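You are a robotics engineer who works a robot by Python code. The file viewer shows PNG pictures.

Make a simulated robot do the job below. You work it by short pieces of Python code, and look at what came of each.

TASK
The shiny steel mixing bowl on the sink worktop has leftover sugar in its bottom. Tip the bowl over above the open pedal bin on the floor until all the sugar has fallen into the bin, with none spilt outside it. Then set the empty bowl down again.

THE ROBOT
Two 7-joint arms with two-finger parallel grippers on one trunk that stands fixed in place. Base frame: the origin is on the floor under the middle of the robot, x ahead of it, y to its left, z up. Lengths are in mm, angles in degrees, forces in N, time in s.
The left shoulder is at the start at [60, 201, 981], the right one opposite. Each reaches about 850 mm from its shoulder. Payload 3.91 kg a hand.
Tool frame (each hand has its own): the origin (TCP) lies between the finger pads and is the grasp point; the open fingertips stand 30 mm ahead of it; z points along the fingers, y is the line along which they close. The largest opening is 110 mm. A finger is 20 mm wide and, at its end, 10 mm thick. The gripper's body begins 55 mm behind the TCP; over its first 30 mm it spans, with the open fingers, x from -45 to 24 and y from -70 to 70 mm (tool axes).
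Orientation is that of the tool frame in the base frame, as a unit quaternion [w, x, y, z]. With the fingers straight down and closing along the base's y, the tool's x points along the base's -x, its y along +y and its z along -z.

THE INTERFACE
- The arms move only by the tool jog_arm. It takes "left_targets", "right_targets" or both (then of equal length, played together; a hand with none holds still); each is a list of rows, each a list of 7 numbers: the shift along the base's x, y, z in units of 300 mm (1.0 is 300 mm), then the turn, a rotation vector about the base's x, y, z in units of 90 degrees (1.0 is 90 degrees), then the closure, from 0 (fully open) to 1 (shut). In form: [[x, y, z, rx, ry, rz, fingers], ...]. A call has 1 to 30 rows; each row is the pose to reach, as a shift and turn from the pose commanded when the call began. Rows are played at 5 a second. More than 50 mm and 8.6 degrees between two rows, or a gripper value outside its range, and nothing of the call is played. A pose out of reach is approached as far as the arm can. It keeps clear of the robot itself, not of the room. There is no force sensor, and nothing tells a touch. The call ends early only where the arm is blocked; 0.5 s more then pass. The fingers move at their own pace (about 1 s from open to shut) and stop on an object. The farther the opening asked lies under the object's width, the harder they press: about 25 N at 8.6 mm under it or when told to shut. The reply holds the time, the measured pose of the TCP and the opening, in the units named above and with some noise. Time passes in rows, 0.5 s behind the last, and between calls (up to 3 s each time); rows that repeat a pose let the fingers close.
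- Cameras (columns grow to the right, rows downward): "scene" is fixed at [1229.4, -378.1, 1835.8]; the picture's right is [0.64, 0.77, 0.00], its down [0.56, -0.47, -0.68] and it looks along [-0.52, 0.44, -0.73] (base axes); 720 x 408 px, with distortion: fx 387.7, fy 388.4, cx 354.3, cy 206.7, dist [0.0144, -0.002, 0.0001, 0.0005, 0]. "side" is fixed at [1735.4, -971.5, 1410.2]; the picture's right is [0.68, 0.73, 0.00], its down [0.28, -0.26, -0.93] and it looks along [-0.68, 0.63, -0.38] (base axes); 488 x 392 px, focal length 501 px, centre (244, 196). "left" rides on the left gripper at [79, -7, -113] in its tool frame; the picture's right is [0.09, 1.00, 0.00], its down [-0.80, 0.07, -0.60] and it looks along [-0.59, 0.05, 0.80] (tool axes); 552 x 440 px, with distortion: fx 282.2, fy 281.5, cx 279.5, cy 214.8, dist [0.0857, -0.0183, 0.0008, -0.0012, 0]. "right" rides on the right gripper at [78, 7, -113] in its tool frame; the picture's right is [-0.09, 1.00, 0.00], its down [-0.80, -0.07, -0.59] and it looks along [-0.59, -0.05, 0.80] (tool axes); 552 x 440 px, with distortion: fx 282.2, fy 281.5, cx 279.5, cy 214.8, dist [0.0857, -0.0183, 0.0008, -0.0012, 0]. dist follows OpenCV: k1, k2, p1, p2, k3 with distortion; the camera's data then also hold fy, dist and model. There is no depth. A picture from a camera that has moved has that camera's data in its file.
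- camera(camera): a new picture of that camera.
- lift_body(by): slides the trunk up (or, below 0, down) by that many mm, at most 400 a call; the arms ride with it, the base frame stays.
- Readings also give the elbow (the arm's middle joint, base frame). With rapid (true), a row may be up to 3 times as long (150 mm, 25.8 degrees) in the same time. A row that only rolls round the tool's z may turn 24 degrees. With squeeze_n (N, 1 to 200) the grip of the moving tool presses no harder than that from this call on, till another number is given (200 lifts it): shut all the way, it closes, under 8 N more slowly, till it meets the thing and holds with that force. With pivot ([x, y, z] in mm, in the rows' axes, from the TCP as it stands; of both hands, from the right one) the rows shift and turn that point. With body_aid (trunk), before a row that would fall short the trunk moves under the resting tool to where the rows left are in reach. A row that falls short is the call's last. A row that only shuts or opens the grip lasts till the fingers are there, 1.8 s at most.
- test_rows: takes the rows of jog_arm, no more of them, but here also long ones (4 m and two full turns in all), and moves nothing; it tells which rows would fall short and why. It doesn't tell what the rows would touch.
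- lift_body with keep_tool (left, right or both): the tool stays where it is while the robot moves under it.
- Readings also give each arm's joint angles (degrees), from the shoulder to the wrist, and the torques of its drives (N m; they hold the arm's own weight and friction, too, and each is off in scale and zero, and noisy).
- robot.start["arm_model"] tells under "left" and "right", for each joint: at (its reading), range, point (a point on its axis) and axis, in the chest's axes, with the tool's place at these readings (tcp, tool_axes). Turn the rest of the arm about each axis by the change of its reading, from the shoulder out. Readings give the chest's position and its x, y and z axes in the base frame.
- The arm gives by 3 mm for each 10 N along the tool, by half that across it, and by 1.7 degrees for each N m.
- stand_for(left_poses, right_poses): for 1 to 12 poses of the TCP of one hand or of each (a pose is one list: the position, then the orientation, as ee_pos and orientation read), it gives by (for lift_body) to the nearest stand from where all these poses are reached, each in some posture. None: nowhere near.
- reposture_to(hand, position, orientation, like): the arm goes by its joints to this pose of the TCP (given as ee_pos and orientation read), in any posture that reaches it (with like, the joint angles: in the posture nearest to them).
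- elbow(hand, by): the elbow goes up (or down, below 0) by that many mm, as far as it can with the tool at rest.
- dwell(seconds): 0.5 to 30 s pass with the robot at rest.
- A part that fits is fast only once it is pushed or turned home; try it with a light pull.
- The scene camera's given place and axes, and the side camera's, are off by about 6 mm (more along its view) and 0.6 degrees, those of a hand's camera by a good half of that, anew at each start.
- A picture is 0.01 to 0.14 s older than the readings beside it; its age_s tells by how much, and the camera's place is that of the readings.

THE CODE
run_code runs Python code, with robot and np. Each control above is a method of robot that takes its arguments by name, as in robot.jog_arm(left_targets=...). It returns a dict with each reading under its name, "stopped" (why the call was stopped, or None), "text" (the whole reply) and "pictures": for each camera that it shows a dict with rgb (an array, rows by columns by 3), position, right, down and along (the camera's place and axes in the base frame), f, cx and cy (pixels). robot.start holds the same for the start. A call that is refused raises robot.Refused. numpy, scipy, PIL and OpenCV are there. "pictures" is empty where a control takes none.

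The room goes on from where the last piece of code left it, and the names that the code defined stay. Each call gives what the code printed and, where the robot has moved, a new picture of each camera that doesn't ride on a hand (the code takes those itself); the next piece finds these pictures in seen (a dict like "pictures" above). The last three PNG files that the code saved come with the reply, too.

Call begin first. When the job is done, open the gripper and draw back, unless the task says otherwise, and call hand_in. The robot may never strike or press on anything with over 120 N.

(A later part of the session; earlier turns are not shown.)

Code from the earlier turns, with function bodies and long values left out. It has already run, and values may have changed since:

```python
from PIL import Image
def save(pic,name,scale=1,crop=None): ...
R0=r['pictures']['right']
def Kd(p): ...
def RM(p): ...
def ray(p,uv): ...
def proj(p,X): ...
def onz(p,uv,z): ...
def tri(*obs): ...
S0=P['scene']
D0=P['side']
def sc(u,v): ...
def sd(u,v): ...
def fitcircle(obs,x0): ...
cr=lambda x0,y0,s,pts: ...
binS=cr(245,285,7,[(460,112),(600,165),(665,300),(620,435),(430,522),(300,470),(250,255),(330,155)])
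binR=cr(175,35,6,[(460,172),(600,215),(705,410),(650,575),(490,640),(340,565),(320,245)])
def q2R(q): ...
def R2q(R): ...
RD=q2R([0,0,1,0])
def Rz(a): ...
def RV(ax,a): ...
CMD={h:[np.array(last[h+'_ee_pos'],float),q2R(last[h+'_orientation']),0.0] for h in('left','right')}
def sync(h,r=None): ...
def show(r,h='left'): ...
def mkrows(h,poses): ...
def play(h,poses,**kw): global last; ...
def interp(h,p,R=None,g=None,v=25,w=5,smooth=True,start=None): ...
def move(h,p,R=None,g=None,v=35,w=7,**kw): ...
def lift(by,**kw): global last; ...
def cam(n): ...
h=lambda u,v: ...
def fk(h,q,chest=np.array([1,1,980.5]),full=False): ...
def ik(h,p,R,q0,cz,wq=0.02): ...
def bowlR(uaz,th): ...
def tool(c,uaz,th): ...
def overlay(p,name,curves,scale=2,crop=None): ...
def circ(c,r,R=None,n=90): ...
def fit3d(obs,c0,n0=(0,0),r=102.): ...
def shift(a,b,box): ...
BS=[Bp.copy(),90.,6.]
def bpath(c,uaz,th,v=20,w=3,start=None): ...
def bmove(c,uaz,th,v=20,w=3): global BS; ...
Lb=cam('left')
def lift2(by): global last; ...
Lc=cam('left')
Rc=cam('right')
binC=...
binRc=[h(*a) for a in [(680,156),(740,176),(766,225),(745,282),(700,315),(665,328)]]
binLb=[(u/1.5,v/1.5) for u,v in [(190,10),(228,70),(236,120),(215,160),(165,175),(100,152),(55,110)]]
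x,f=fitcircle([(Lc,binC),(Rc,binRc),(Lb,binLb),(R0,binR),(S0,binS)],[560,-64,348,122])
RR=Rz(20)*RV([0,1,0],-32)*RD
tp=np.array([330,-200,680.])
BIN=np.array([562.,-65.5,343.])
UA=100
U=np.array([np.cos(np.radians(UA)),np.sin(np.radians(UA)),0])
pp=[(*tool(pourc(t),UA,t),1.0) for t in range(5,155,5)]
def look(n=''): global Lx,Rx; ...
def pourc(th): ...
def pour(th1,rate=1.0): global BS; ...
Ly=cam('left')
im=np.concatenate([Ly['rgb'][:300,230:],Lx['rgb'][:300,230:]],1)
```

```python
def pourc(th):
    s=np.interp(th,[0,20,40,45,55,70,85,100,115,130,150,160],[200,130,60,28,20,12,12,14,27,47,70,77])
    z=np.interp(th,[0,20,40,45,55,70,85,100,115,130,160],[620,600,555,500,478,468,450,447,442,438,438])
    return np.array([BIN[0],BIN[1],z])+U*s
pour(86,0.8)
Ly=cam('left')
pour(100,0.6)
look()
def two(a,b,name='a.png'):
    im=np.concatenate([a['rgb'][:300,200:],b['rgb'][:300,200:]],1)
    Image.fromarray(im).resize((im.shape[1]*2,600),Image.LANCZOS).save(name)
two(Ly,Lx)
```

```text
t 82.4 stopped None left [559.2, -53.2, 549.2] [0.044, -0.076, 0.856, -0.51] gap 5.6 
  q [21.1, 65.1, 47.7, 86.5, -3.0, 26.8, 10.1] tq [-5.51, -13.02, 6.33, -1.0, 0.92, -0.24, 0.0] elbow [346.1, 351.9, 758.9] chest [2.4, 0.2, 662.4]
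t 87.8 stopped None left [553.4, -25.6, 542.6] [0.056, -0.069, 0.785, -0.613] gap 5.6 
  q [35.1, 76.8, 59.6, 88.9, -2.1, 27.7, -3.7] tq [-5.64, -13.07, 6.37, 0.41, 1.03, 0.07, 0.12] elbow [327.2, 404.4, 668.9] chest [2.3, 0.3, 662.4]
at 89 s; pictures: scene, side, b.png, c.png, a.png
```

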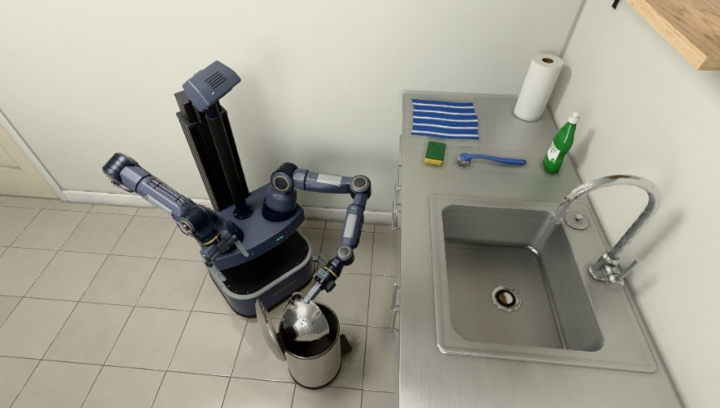

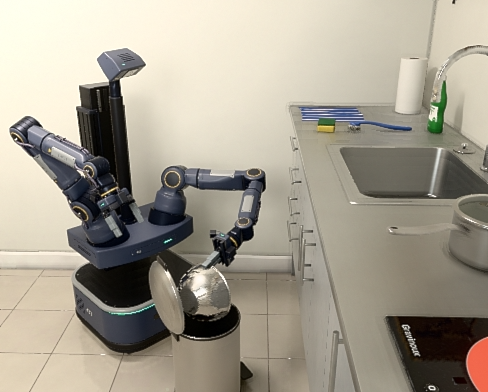

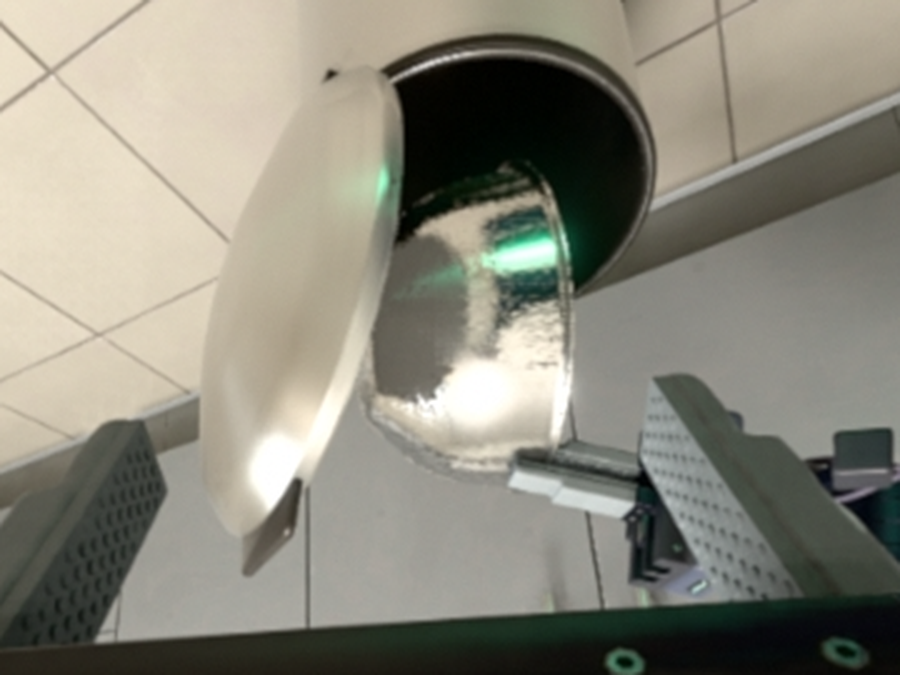

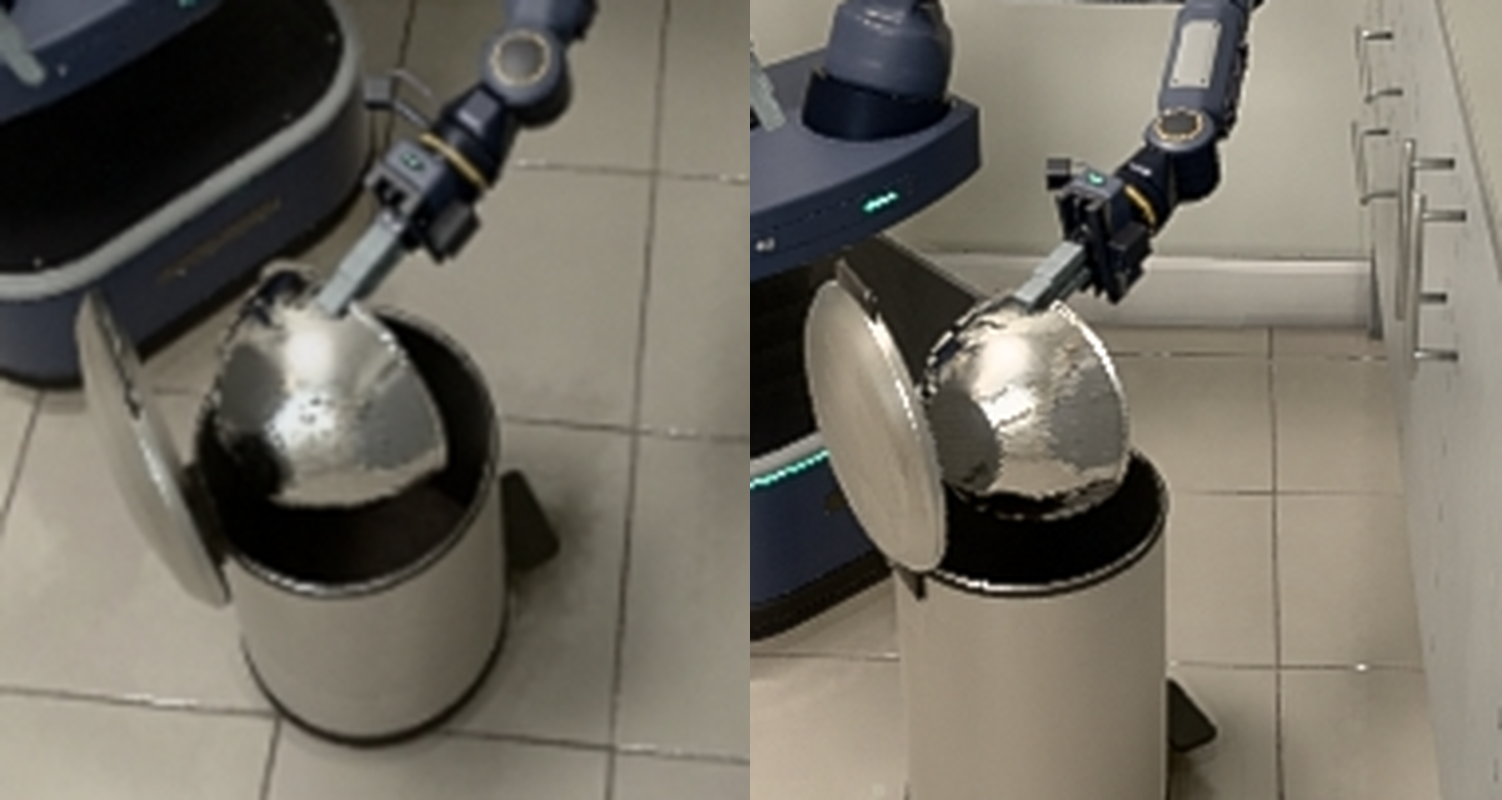

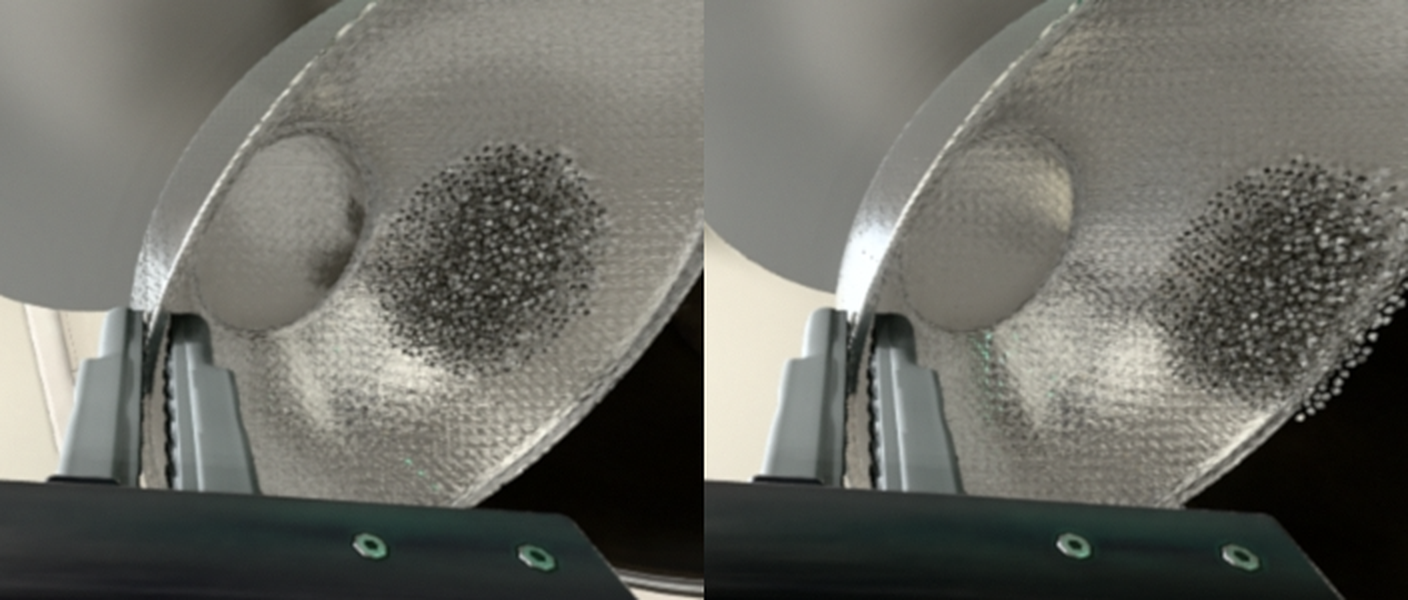

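```python
pour(112,0.45)
Ly=cam('left')
pour(126,0.5)
look()
two(Ly,Lx)
```

```text
t 94.5 stopped None left [547.9, 1.3, 533.1] [0.061, -0.065, 0.717, -0.691] gap 5.5 
  q [44.5, 88.0, 66.3, 88.1, -1.4, 33.5, -13.9] tq [-4.78, -11.64, 6.6, 2.05, 1.2, 0.29, -0.03] elbow [302.4, 427.7, 592.5] chest [2.3, 0.3, 662.3]
t 100.8 stopped None left [542.5, 40.5, 514.7] [-0.067, 0.056, -0.628, 0.773] gap 5.5 
  q [52.3, 100.3, 71.3, 83.3, -0.4, 46.0, -23.1] tq [-4.86, -10.4, 5.51, 3.55, 1.4, 0.38, 0.09] elbow [261.0, 429.1, 513.4] chest [1.5, 0.3, 660.8]
at 101 s; pictures: scene, side, b.png, c.png, a.png
```

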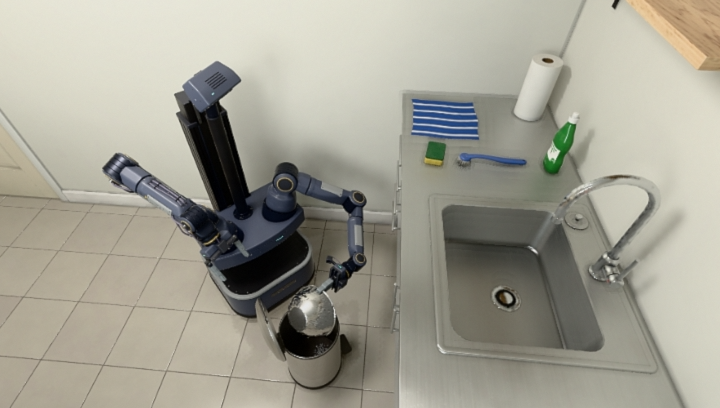

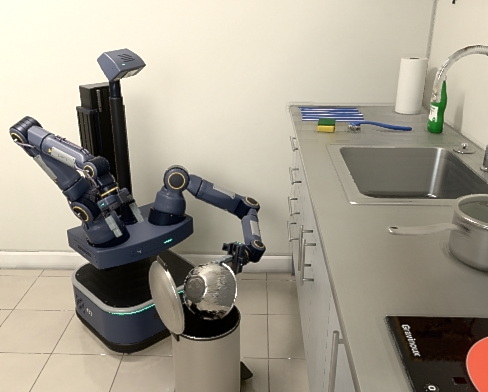

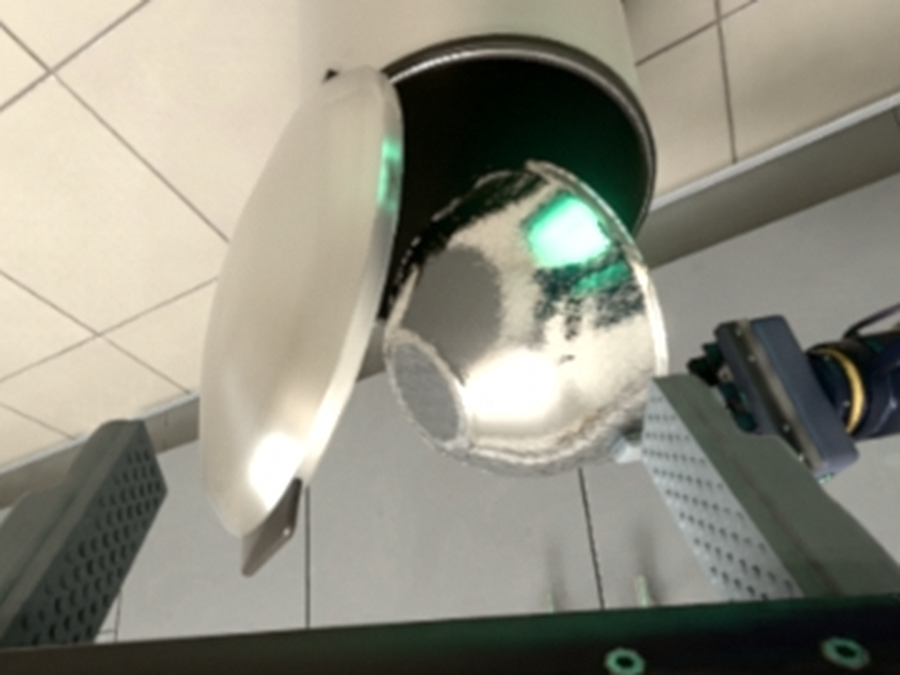

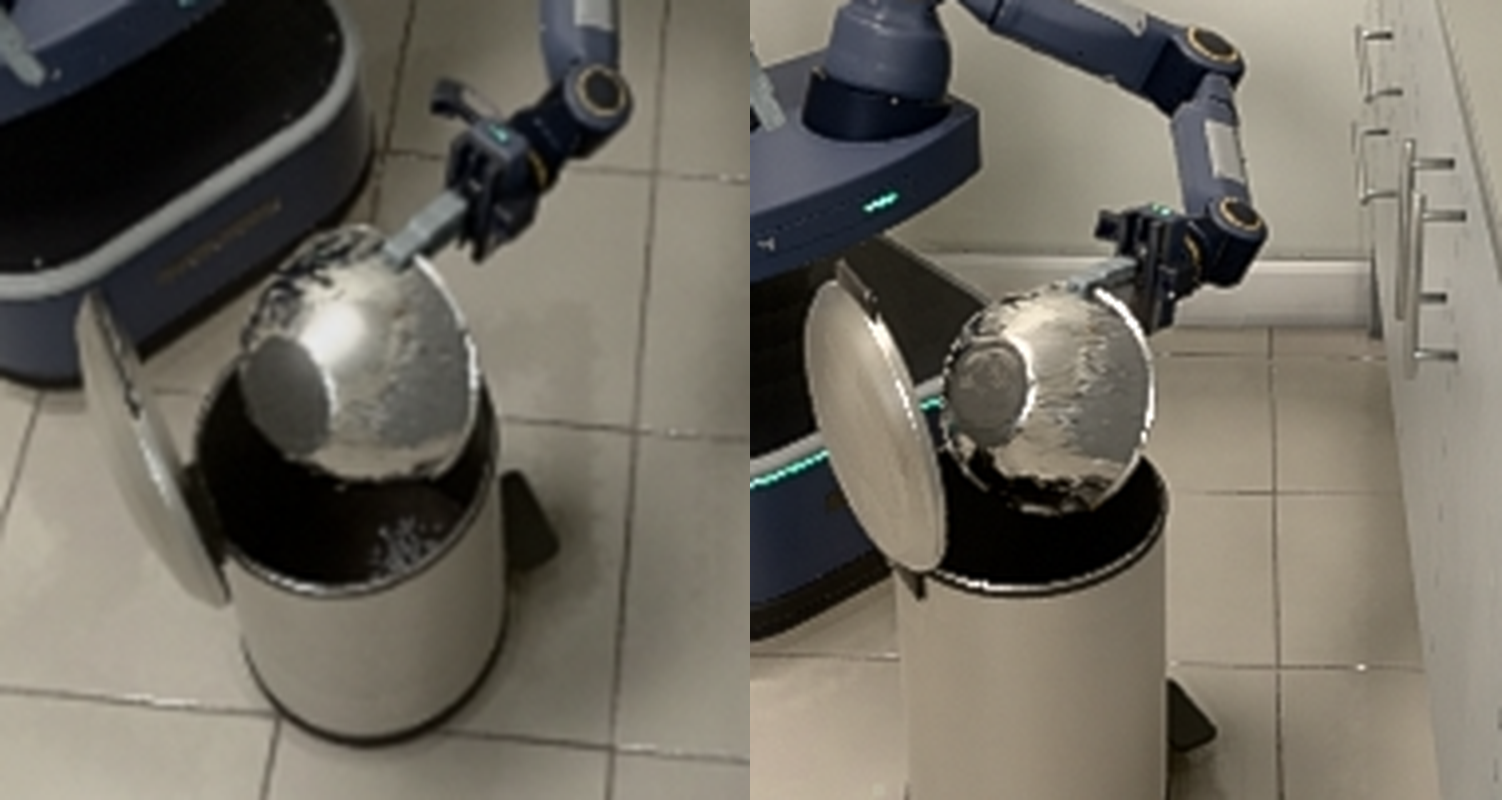

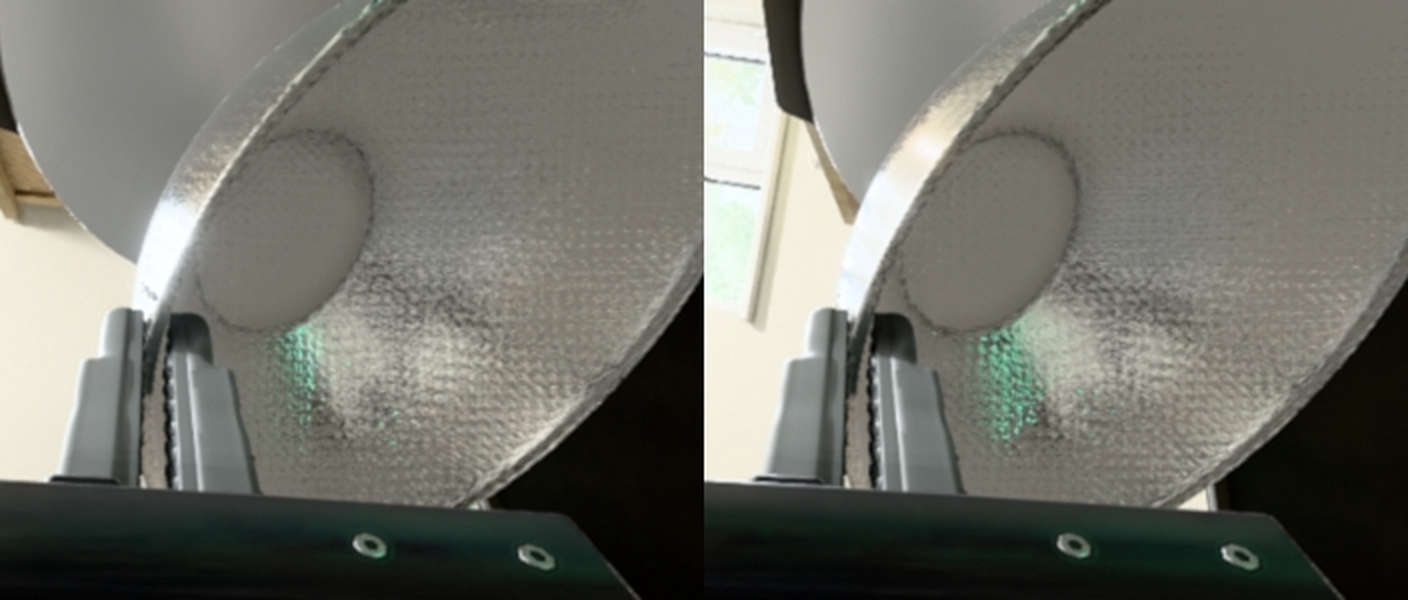

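```python
print(robot.test_rows(left_targets=mkrows('left',[(*tool(pourc(t),UA,t),1.0) for t in range(128,141,2)]))['text'])
pour(138,0.8)
robot.dwell(seconds=3)
look()
```

```text
every row is in reach
t 104.2 stopped None left [536.7, 68.1, 498.1] [-0.07, 0.05, -0.544, 0.835] gap 5.6 
  q [54.9, 106.8, 71.2, 76.9, 6.3, 58.2, -31.7] tq [-4.86, -9.57, 5.04, 3.58, 1.31, 0.57, 0.05] elbow [243.3, 418.0, 478.9] chest [1.5, 0.3, 660.8]
at 107 s; pictures: scene, side, a.png, b.png, c.png
```

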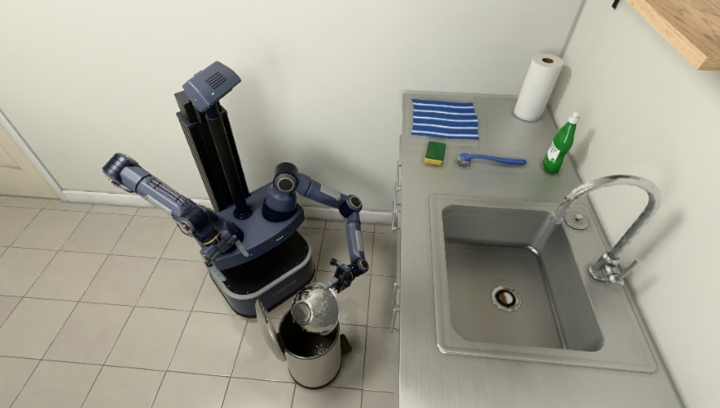

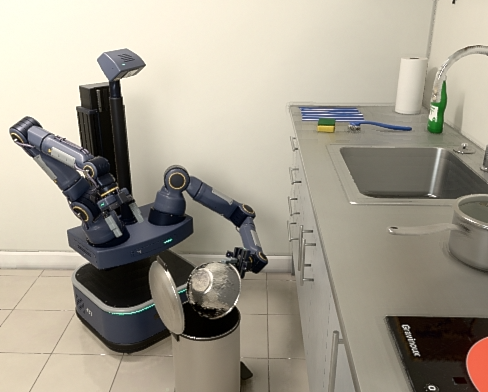

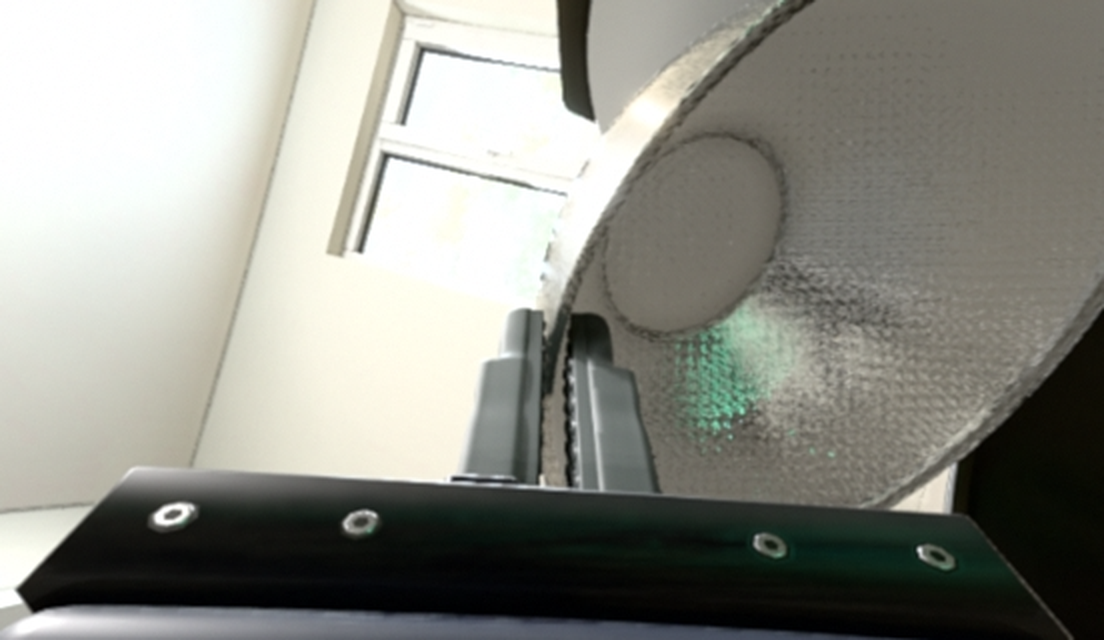

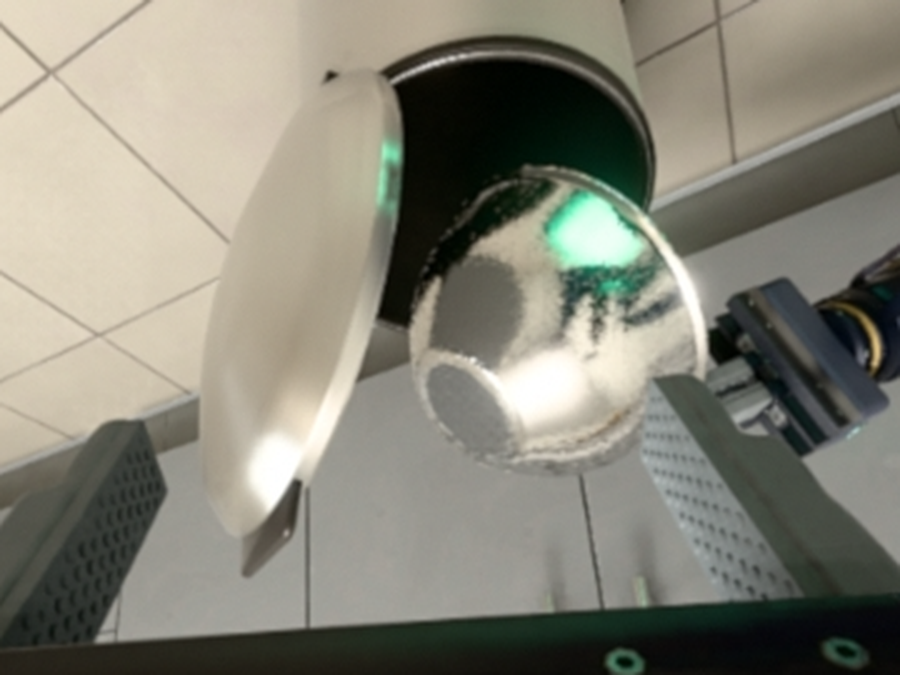

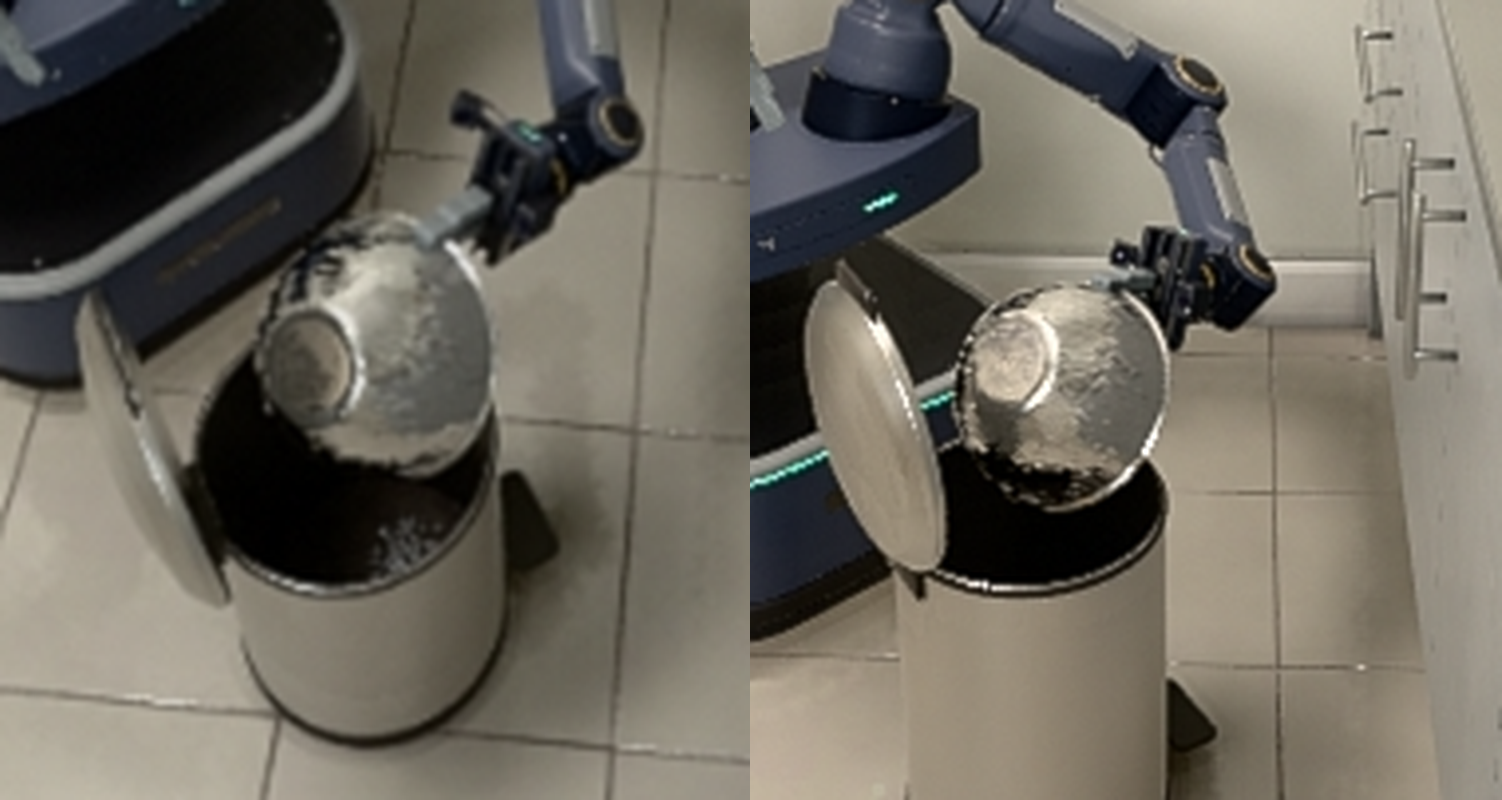

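```python
pour(48,2.0)
bmove(pourc(40),UA,40,v=10,w=2)
bmove(pourc(10),UA,10,v=15,w=2.5)
bmove([480,170,615],90,2,v=15,w=2)
Ld=cam('left'); Rd=cam('right')
save(Ld,'a.png',2,(0,0,552,320)); save(Lc,'b.png',2,(0,0,552,320)); save(Rd,'c.png',2,(0,0,552,300))
```

```text
t 116.8 stopped None left [567.3, -99.4, 571.9] [0.02, -0.085, 0.975, -0.206] gap 5.7 
  q [-20.4, 57.4, 11.0, 65.2, -10.0, 52.9, 40.8] tq [-4.97, -14.82, 1.85, -3.88, 0.25, -0.36, 0.04] elbow [326.8, 170.5, 865.3] chest [1.3, 0.2, 661.7]
t 119.3 stopped None left [564.4, -78.0, 624.8] [0.011, -0.088, 0.986, -0.141] gap 5.7 
  q [-24.4, 54.1, 7.9, 59.5, -12.3, 66.7, 43.5] tq [-5.03, -14.48, 1.98, -4.11, 0.31, -0.15, 0.06] elbow [307.2, 164.6, 887.0] chest [1.3, 0.3, 661.6]
t 123.2 stopped None left [550.1, 2.1, 633.0] [-0.011, -0.089, 0.989, 0.122] gap 5.8 
  q [-31.8, 57.2, -3.2, 52.7, -24.9, 90.4, 44.6] tq [-4.83, -14.56, 0.31, -3.76, -0.44, 0.17, -0.02] elbow [302.6, 122.5, 882.9] chest [1.3, 0.3, 661.6]
t 125.6 stopped None left [479.4, 70.5, 624.7] [-0.002, -0.001, 0.981, 0.192] gap 5.8 
  q [-33.9, 42.6, -5.2, 81.4, -32.6, 81.3, 41.9] tq [-4.35, -11.51, 0.54, -3.43, -0.8, 0.23, 0.08] elbow [248.6, 168.4, 937.8] chest [1.1, 0.4, 661.6]
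at 126 s; pictures: scene, side, a.png, b.png, c.png
```

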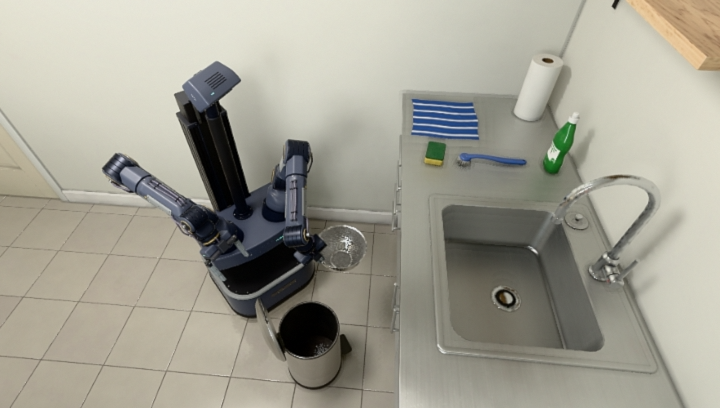

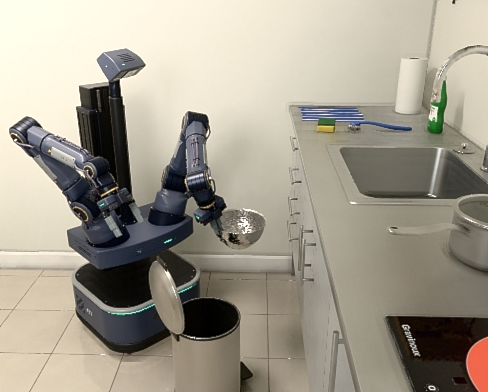

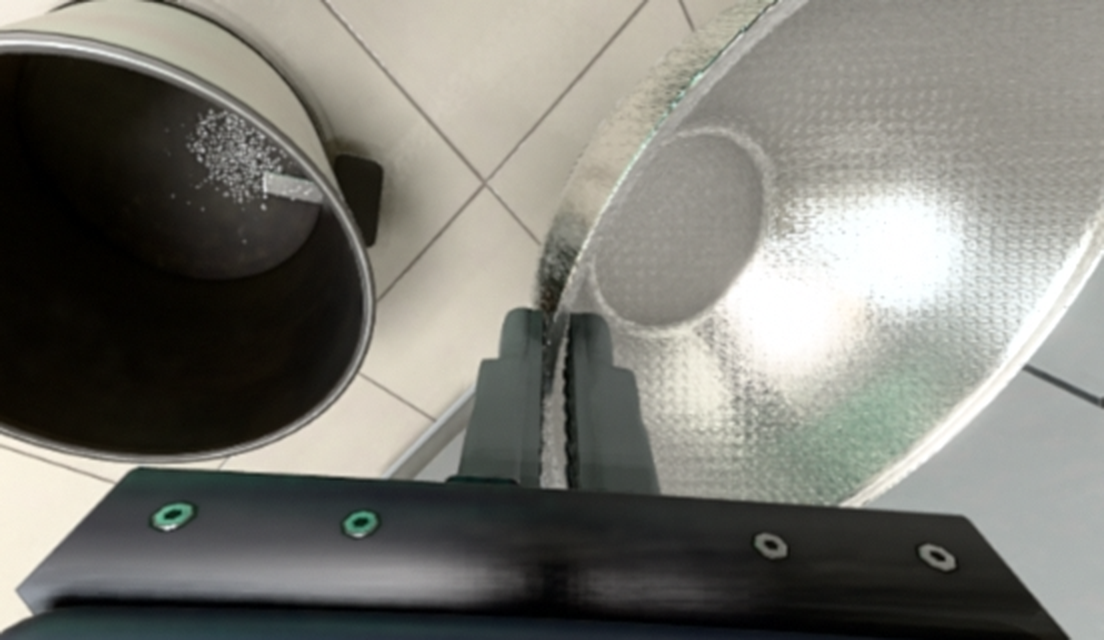

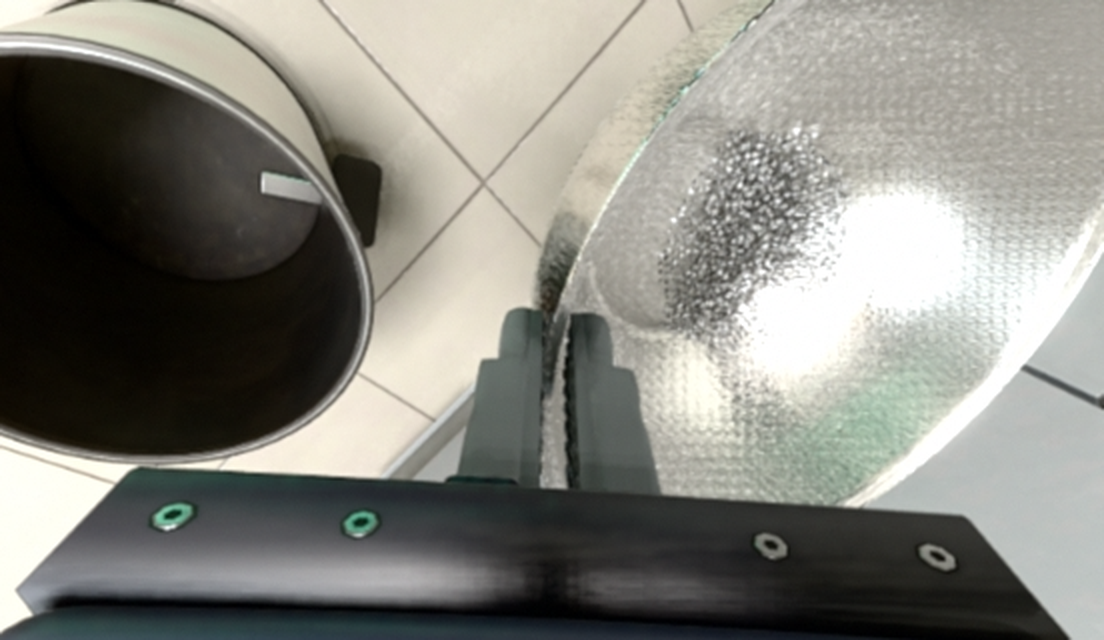

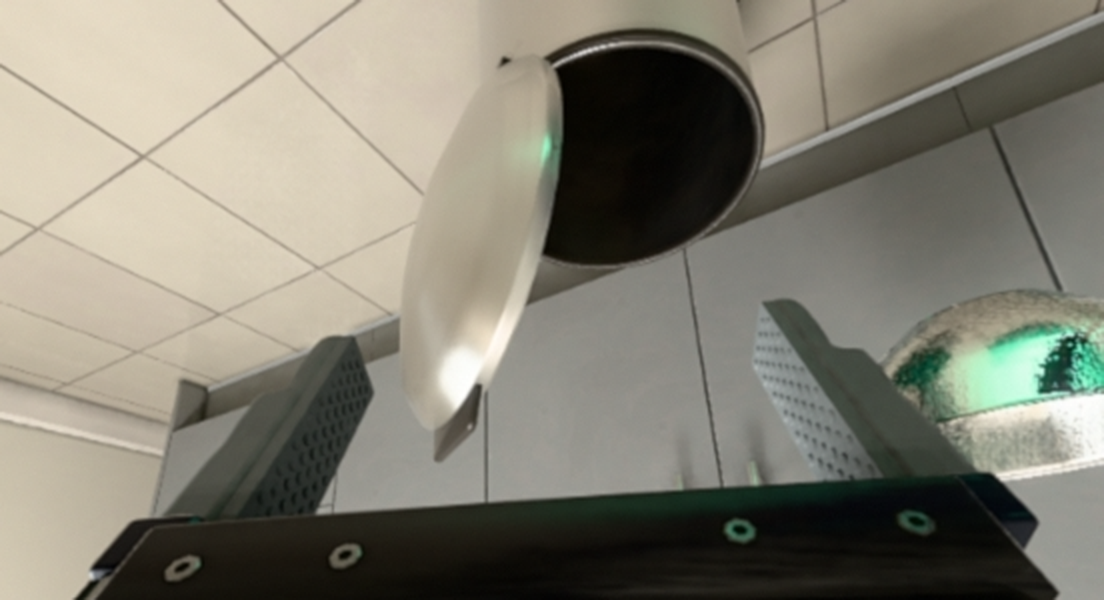

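```python
lift2(220); lift2(250)
print(BS)
bmove([452,735,1085],90,0,v=30)
bmove([452,735.5,1035],90,0,v=12)
Le=cam('left'); overlay(Le,'a.png',[circ(BS[0],102)])
save(cam('side'),'b.png',8,(285,40,385,135))
```

```text
t 128.8 stopped None left [479.4, 70.9, 845.9] [-0.002, -0.001, 0.981, 0.192] gap 5.8 
  q [-33.0, 42.4, -3.7, 81.2, -33.4, 82.0, 42.4] tq [-4.53, -11.53, 0.63, -3.99, -0.74, 0.39, 0.01] elbow [250.1, 170.9, 1158.3] chest [1.2, -0.4, 879.0]
[-325.0, 265.0] [478.6  71.  845.5] [ 330. -200.  900.] [330.1, -202.4, 900.9]
t 132.4 stopped None left [479.8, 70.9, 1095.7] [-0.002, -0.001, 0.981, 0.192] gap 5.8 
  q [-32.8, 42.5, -3.5, 81.6, -33.6, 81.6, 42.7] tq [-4.65, -11.91, 0.68, -3.59, -0.71, 0.35, 0.07] elbow [251.0, 172.0, 1407.9] chest [1.4, -0.0, 1130.7]
[-575.0, 15.0] [ 478.6   71.  1095.5] [ 330. -200. 1150.] [328.7, -203.0, 1150.5]
[array([ 480.,  170., 1085.]), 90, 2]
t 139.2 stopped None left [453.5, 635.3, 1092.2] [-0.001, -0.002, 0.978, 0.21] gap 5.8 
  q [25.1, 30.8, -17.1, 66.1, -29.8, 58.5, -27.5] tq [-4.34, -13.34, -0.19, -4.24, -0.91, -0.24, 0.01] elbow [216.1, 367.0, 1380.0] chest [1.8, 0.6, 1131.3]
t 141.0 stopped None left [451.1, 636.3, 1042.1] [-0.001, -0.002, 0.978, 0.21] gap 5.8 
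  q [26.3, 34.0, -17.9, 69.9, -30.4, 51.5, -24.7] tq [-3.74, -13.53, -0.38, -4.27, -0.79, -0.29, 0.02] elbow [230.1, 378.4, 1365.2] chest [1.8, 0.6, 1131.3]
at 141 s; pictures: scene, side, a.png, b.png
```

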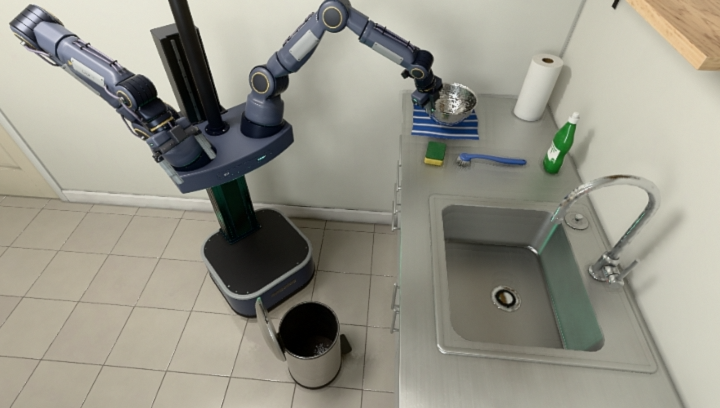

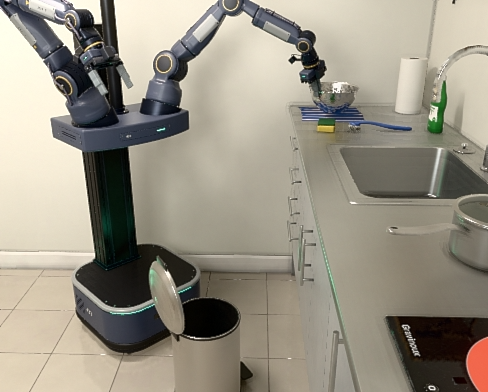

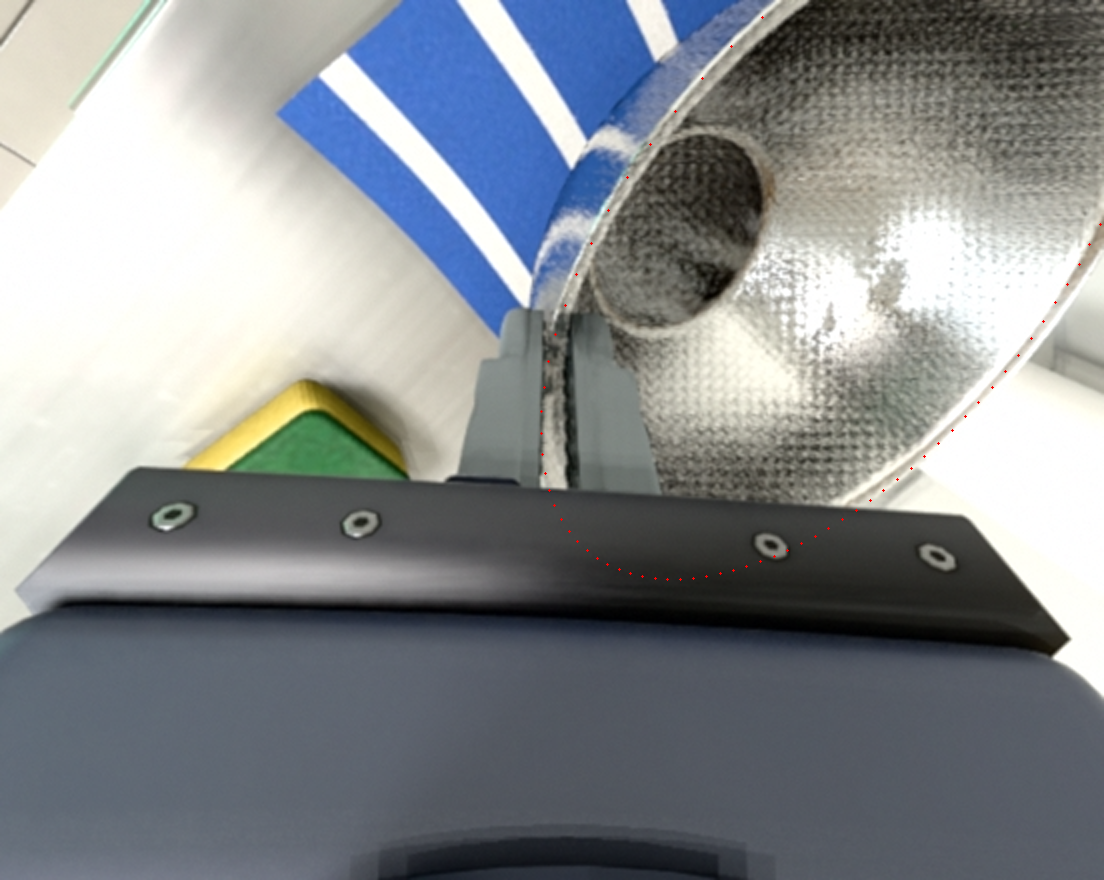

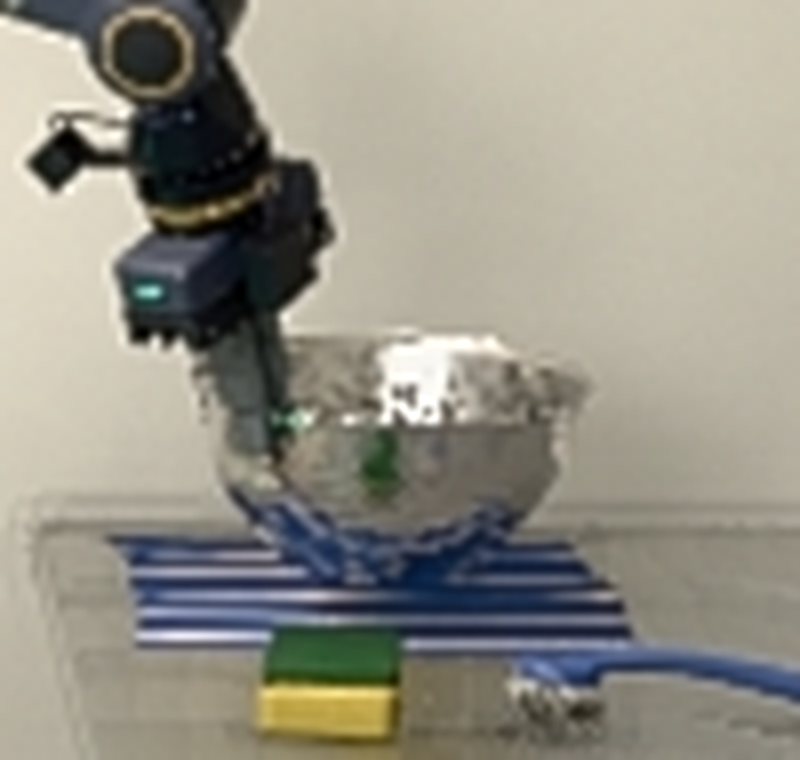

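```python
pics=[]
for z in (1016,1013,1011,1009,1007):
    r=bmove([452,735.5,z],90,0,v=6); pics.append(cam('left'))
    print('   z',z,shift(Le,pics[-1],(440,150,550,250)),shift(Le,pics[-1],(290,50,400,180)))
two(pics[0],pics[-1])
a=Image.fromarray(D0['rgb']).crop((285,60,385,135)).resize((800,600),Image.LANCZOS)
b=Image.fromarray(cam('side')['rgb']).crop((285,60,385,135)).resize((800,600),Image.LANCZOS)
im=Image.new('RGB',(1600,600)); im.paste(a,(0,0)); im.paste(b,(800,0)); im.save('b.png')
```

```text
t 142.3 stopped None left [452.7, 635.8, 1022.8] [-0.001, -0.002, 0.978, 0.21] gap 5.8 
  q [26.9, 35.8, -18.1, 70.5, -30.6, 49.2, -23.8] tq [-4.17, -13.81, -0.47, -4.32, -0.81, -0.31, 0.05] elbow [237.4, 378.9, 1358.8] chest [2.0, 0.7, 1131.3]
   z 1016 ((-0.05051717799264566, -0.10523641459646882), 0.8726534649531047) ((0.10206508411179271, 0.5622666410371124), 0.8817181709666311)
t 143.0 stopped None left [451.8, 635.4, 1020.2] [-0.001, -0.002, 0.978, 0.21] gap 5.8 
  q [26.9, 35.8, -18.2, 71.0, -30.7, 48.7, -23.5] tq [-4.29, -14.23, -0.63, -4.32, -0.95, -0.31, 0.07] elbow [237.4, 378.9, 1358.8] chest [2.0, 0.7, 1131.3]
   z 1013 ((0.035803449125516806, -0.11333912137437352), 0.8212049395243327) ((0.14063277543714037, 0.6758800614644542), 0.8952766856440791)
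t 143.6 stopped None left [452.5, 636.1, 1018.9] [-0.001, -0.002, 0.978, 0.21] gap 5.8 
  q [27.0, 36.1, -18.2, 70.9, -30.6, 48.4, -23.5] tq [-3.94, -14.02, -0.42, -4.1, -0.85, -0.3, 0.0] elbow [237.6, 377.4, 1355.0] chest [1.9, 0.7, 1131.3]
   z 1011 ((0.02900002745467134, -0.11215660334333677), 0.8440869441032409) ((0.1475463176271461, 0.6302519422652608), 0.8706577439955723)
t 144.2 stopped None left [452.0, 637.1, 1017.4] [0.0, -0.002, 0.977, 0.211] gap 5.8 
  q [26.9, 36.1, -18.3, 71.2, -30.8, 48.1, -23.2] tq [-3.83, -13.01, -0.25, -4.23, -0.7, -0.19, 0.06] elbow [240.2, 380.6, 1356.5] chest [1.8, 0.5, 1131.3]
   z 1009 ((0.14385450408264688, 0.12440296823965014), 0.8266253220240275) ((0.12505136248918802, 0.724934778822842), 0.8369019753255962)
t 144.5 stopped None left [452.5, 637.4, 1017.0] [0.0, -0.002, 0.977, 0.211] gap 5.8 
  q [27.0, 36.3, -18.3, 70.9, -30.7, 48.2, -23.3] tq [-4.36, -12.22, -0.39, -3.24, -0.64, -0.21, 0.03] elbow [239.4, 378.9, 1355.5] chest [1.7, 0.4, 1131.4]
   z 1007 ((0.4156256730110357, 0.34049731726894095), 0.7089249537785848) ((0.22606756225810898, 0.6529998223025899), 0.8321854897487311)
at 144 s; pictures: scene, side, a.png, b.png
```

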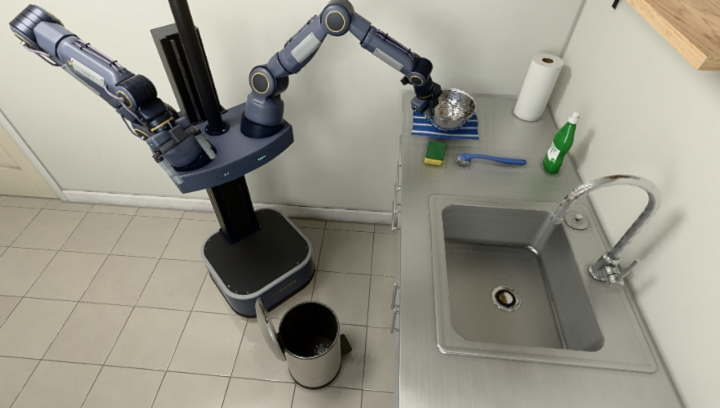

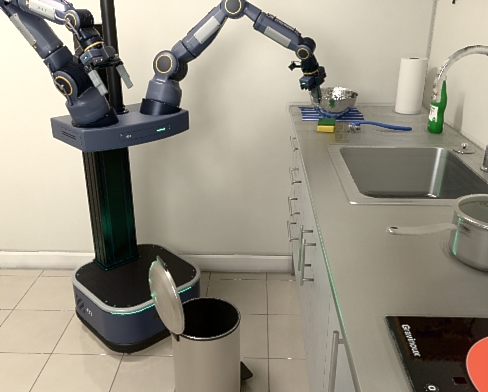

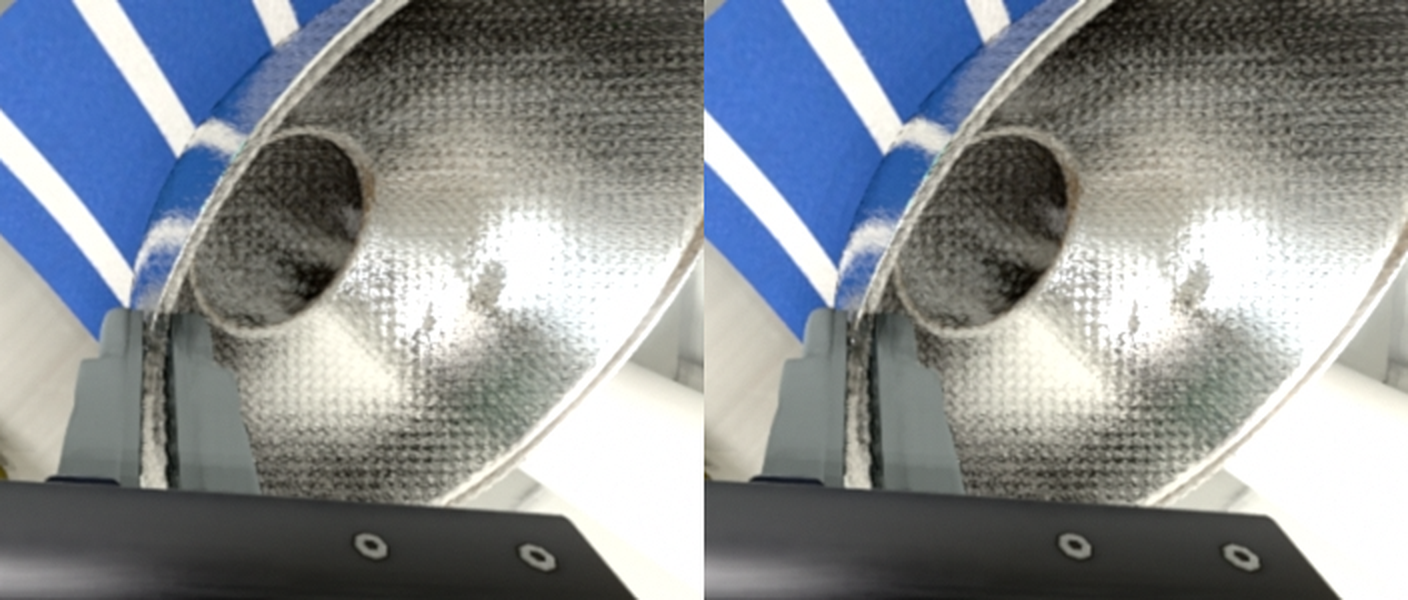

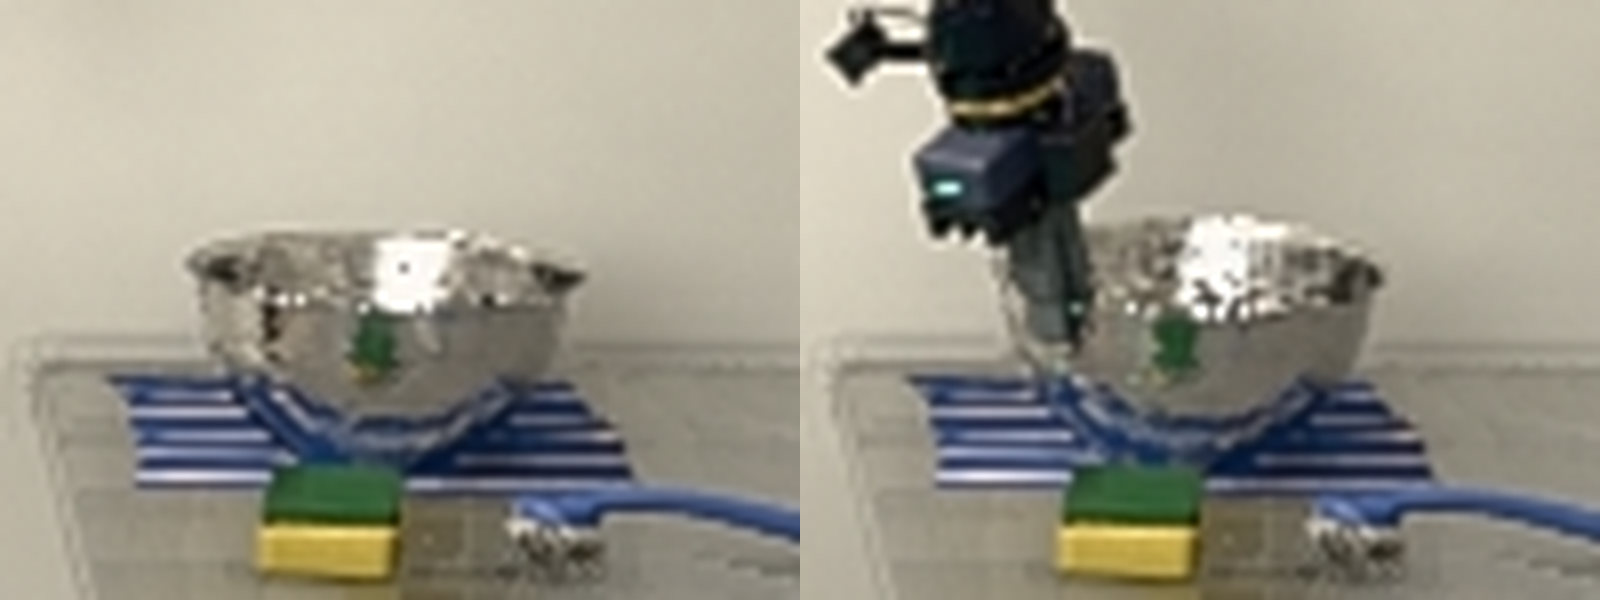

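```python
bmove([452,735.5,1008.5],90,0,v=6)
p,R,_=CMD['left']
r=play('left',[(p,R,g) for g in np.linspace(0.96,0.62,10)]+[(p,R,0.62)]*4); show(r)
Lf=cam('left'); save(Lf,'a.png',1.5)
zt=R.apply([0,0,1])
move('left',p-zt*80,v=12)
Lg=cam('left'); save(Lg,'b.png',1.5)
```

```text
t 145.1 stopped None left [452.7, 635.6, 1017.2] [-0.001, -0.002, 0.978, 0.21] gap 5.7 
  q [26.9, 36.3, -18.3, 70.8, -30.7, 48.3, -23.3] tq [-3.57, -12.96, -0.08, -3.32, -0.4, -0.21, -0.02] elbow [241.1, 378.8, 1355.4] chest [1.7, 0.4, 1131.3]
t 148.2 stopped None left [452.7, 636.1, 1017.0] [-0.001, -0.001, 0.978, 0.207] gap 41.6 
  q [27.3, 36.4, -18.0, 70.6, -30.3, 48.5, -23.8] tq [-3.88, -13.13, -0.49, -3.66, -0.51, -0.16, 0.07] elbow [237.3, 378.6, 1356.4] chest [1.8, 0.5, 1131.3]
t 150.7 stopped None left [453.1, 603.5, 1090.3] [0.0, -0.001, 0.978, 0.207] gap 41.6 
  q [20.8, 28.3, -18.3, 72.4, -31.8, 57.1, -22.7] tq [-3.51, -11.31, -0.13, -3.9, -0.52, -0.15, 0.02] elbow [207.9, 355.0, 1389.0] chest [1.8, 0.4, 1131.3]
at 151 s; pictures: scene, side, a.png, b.png
```

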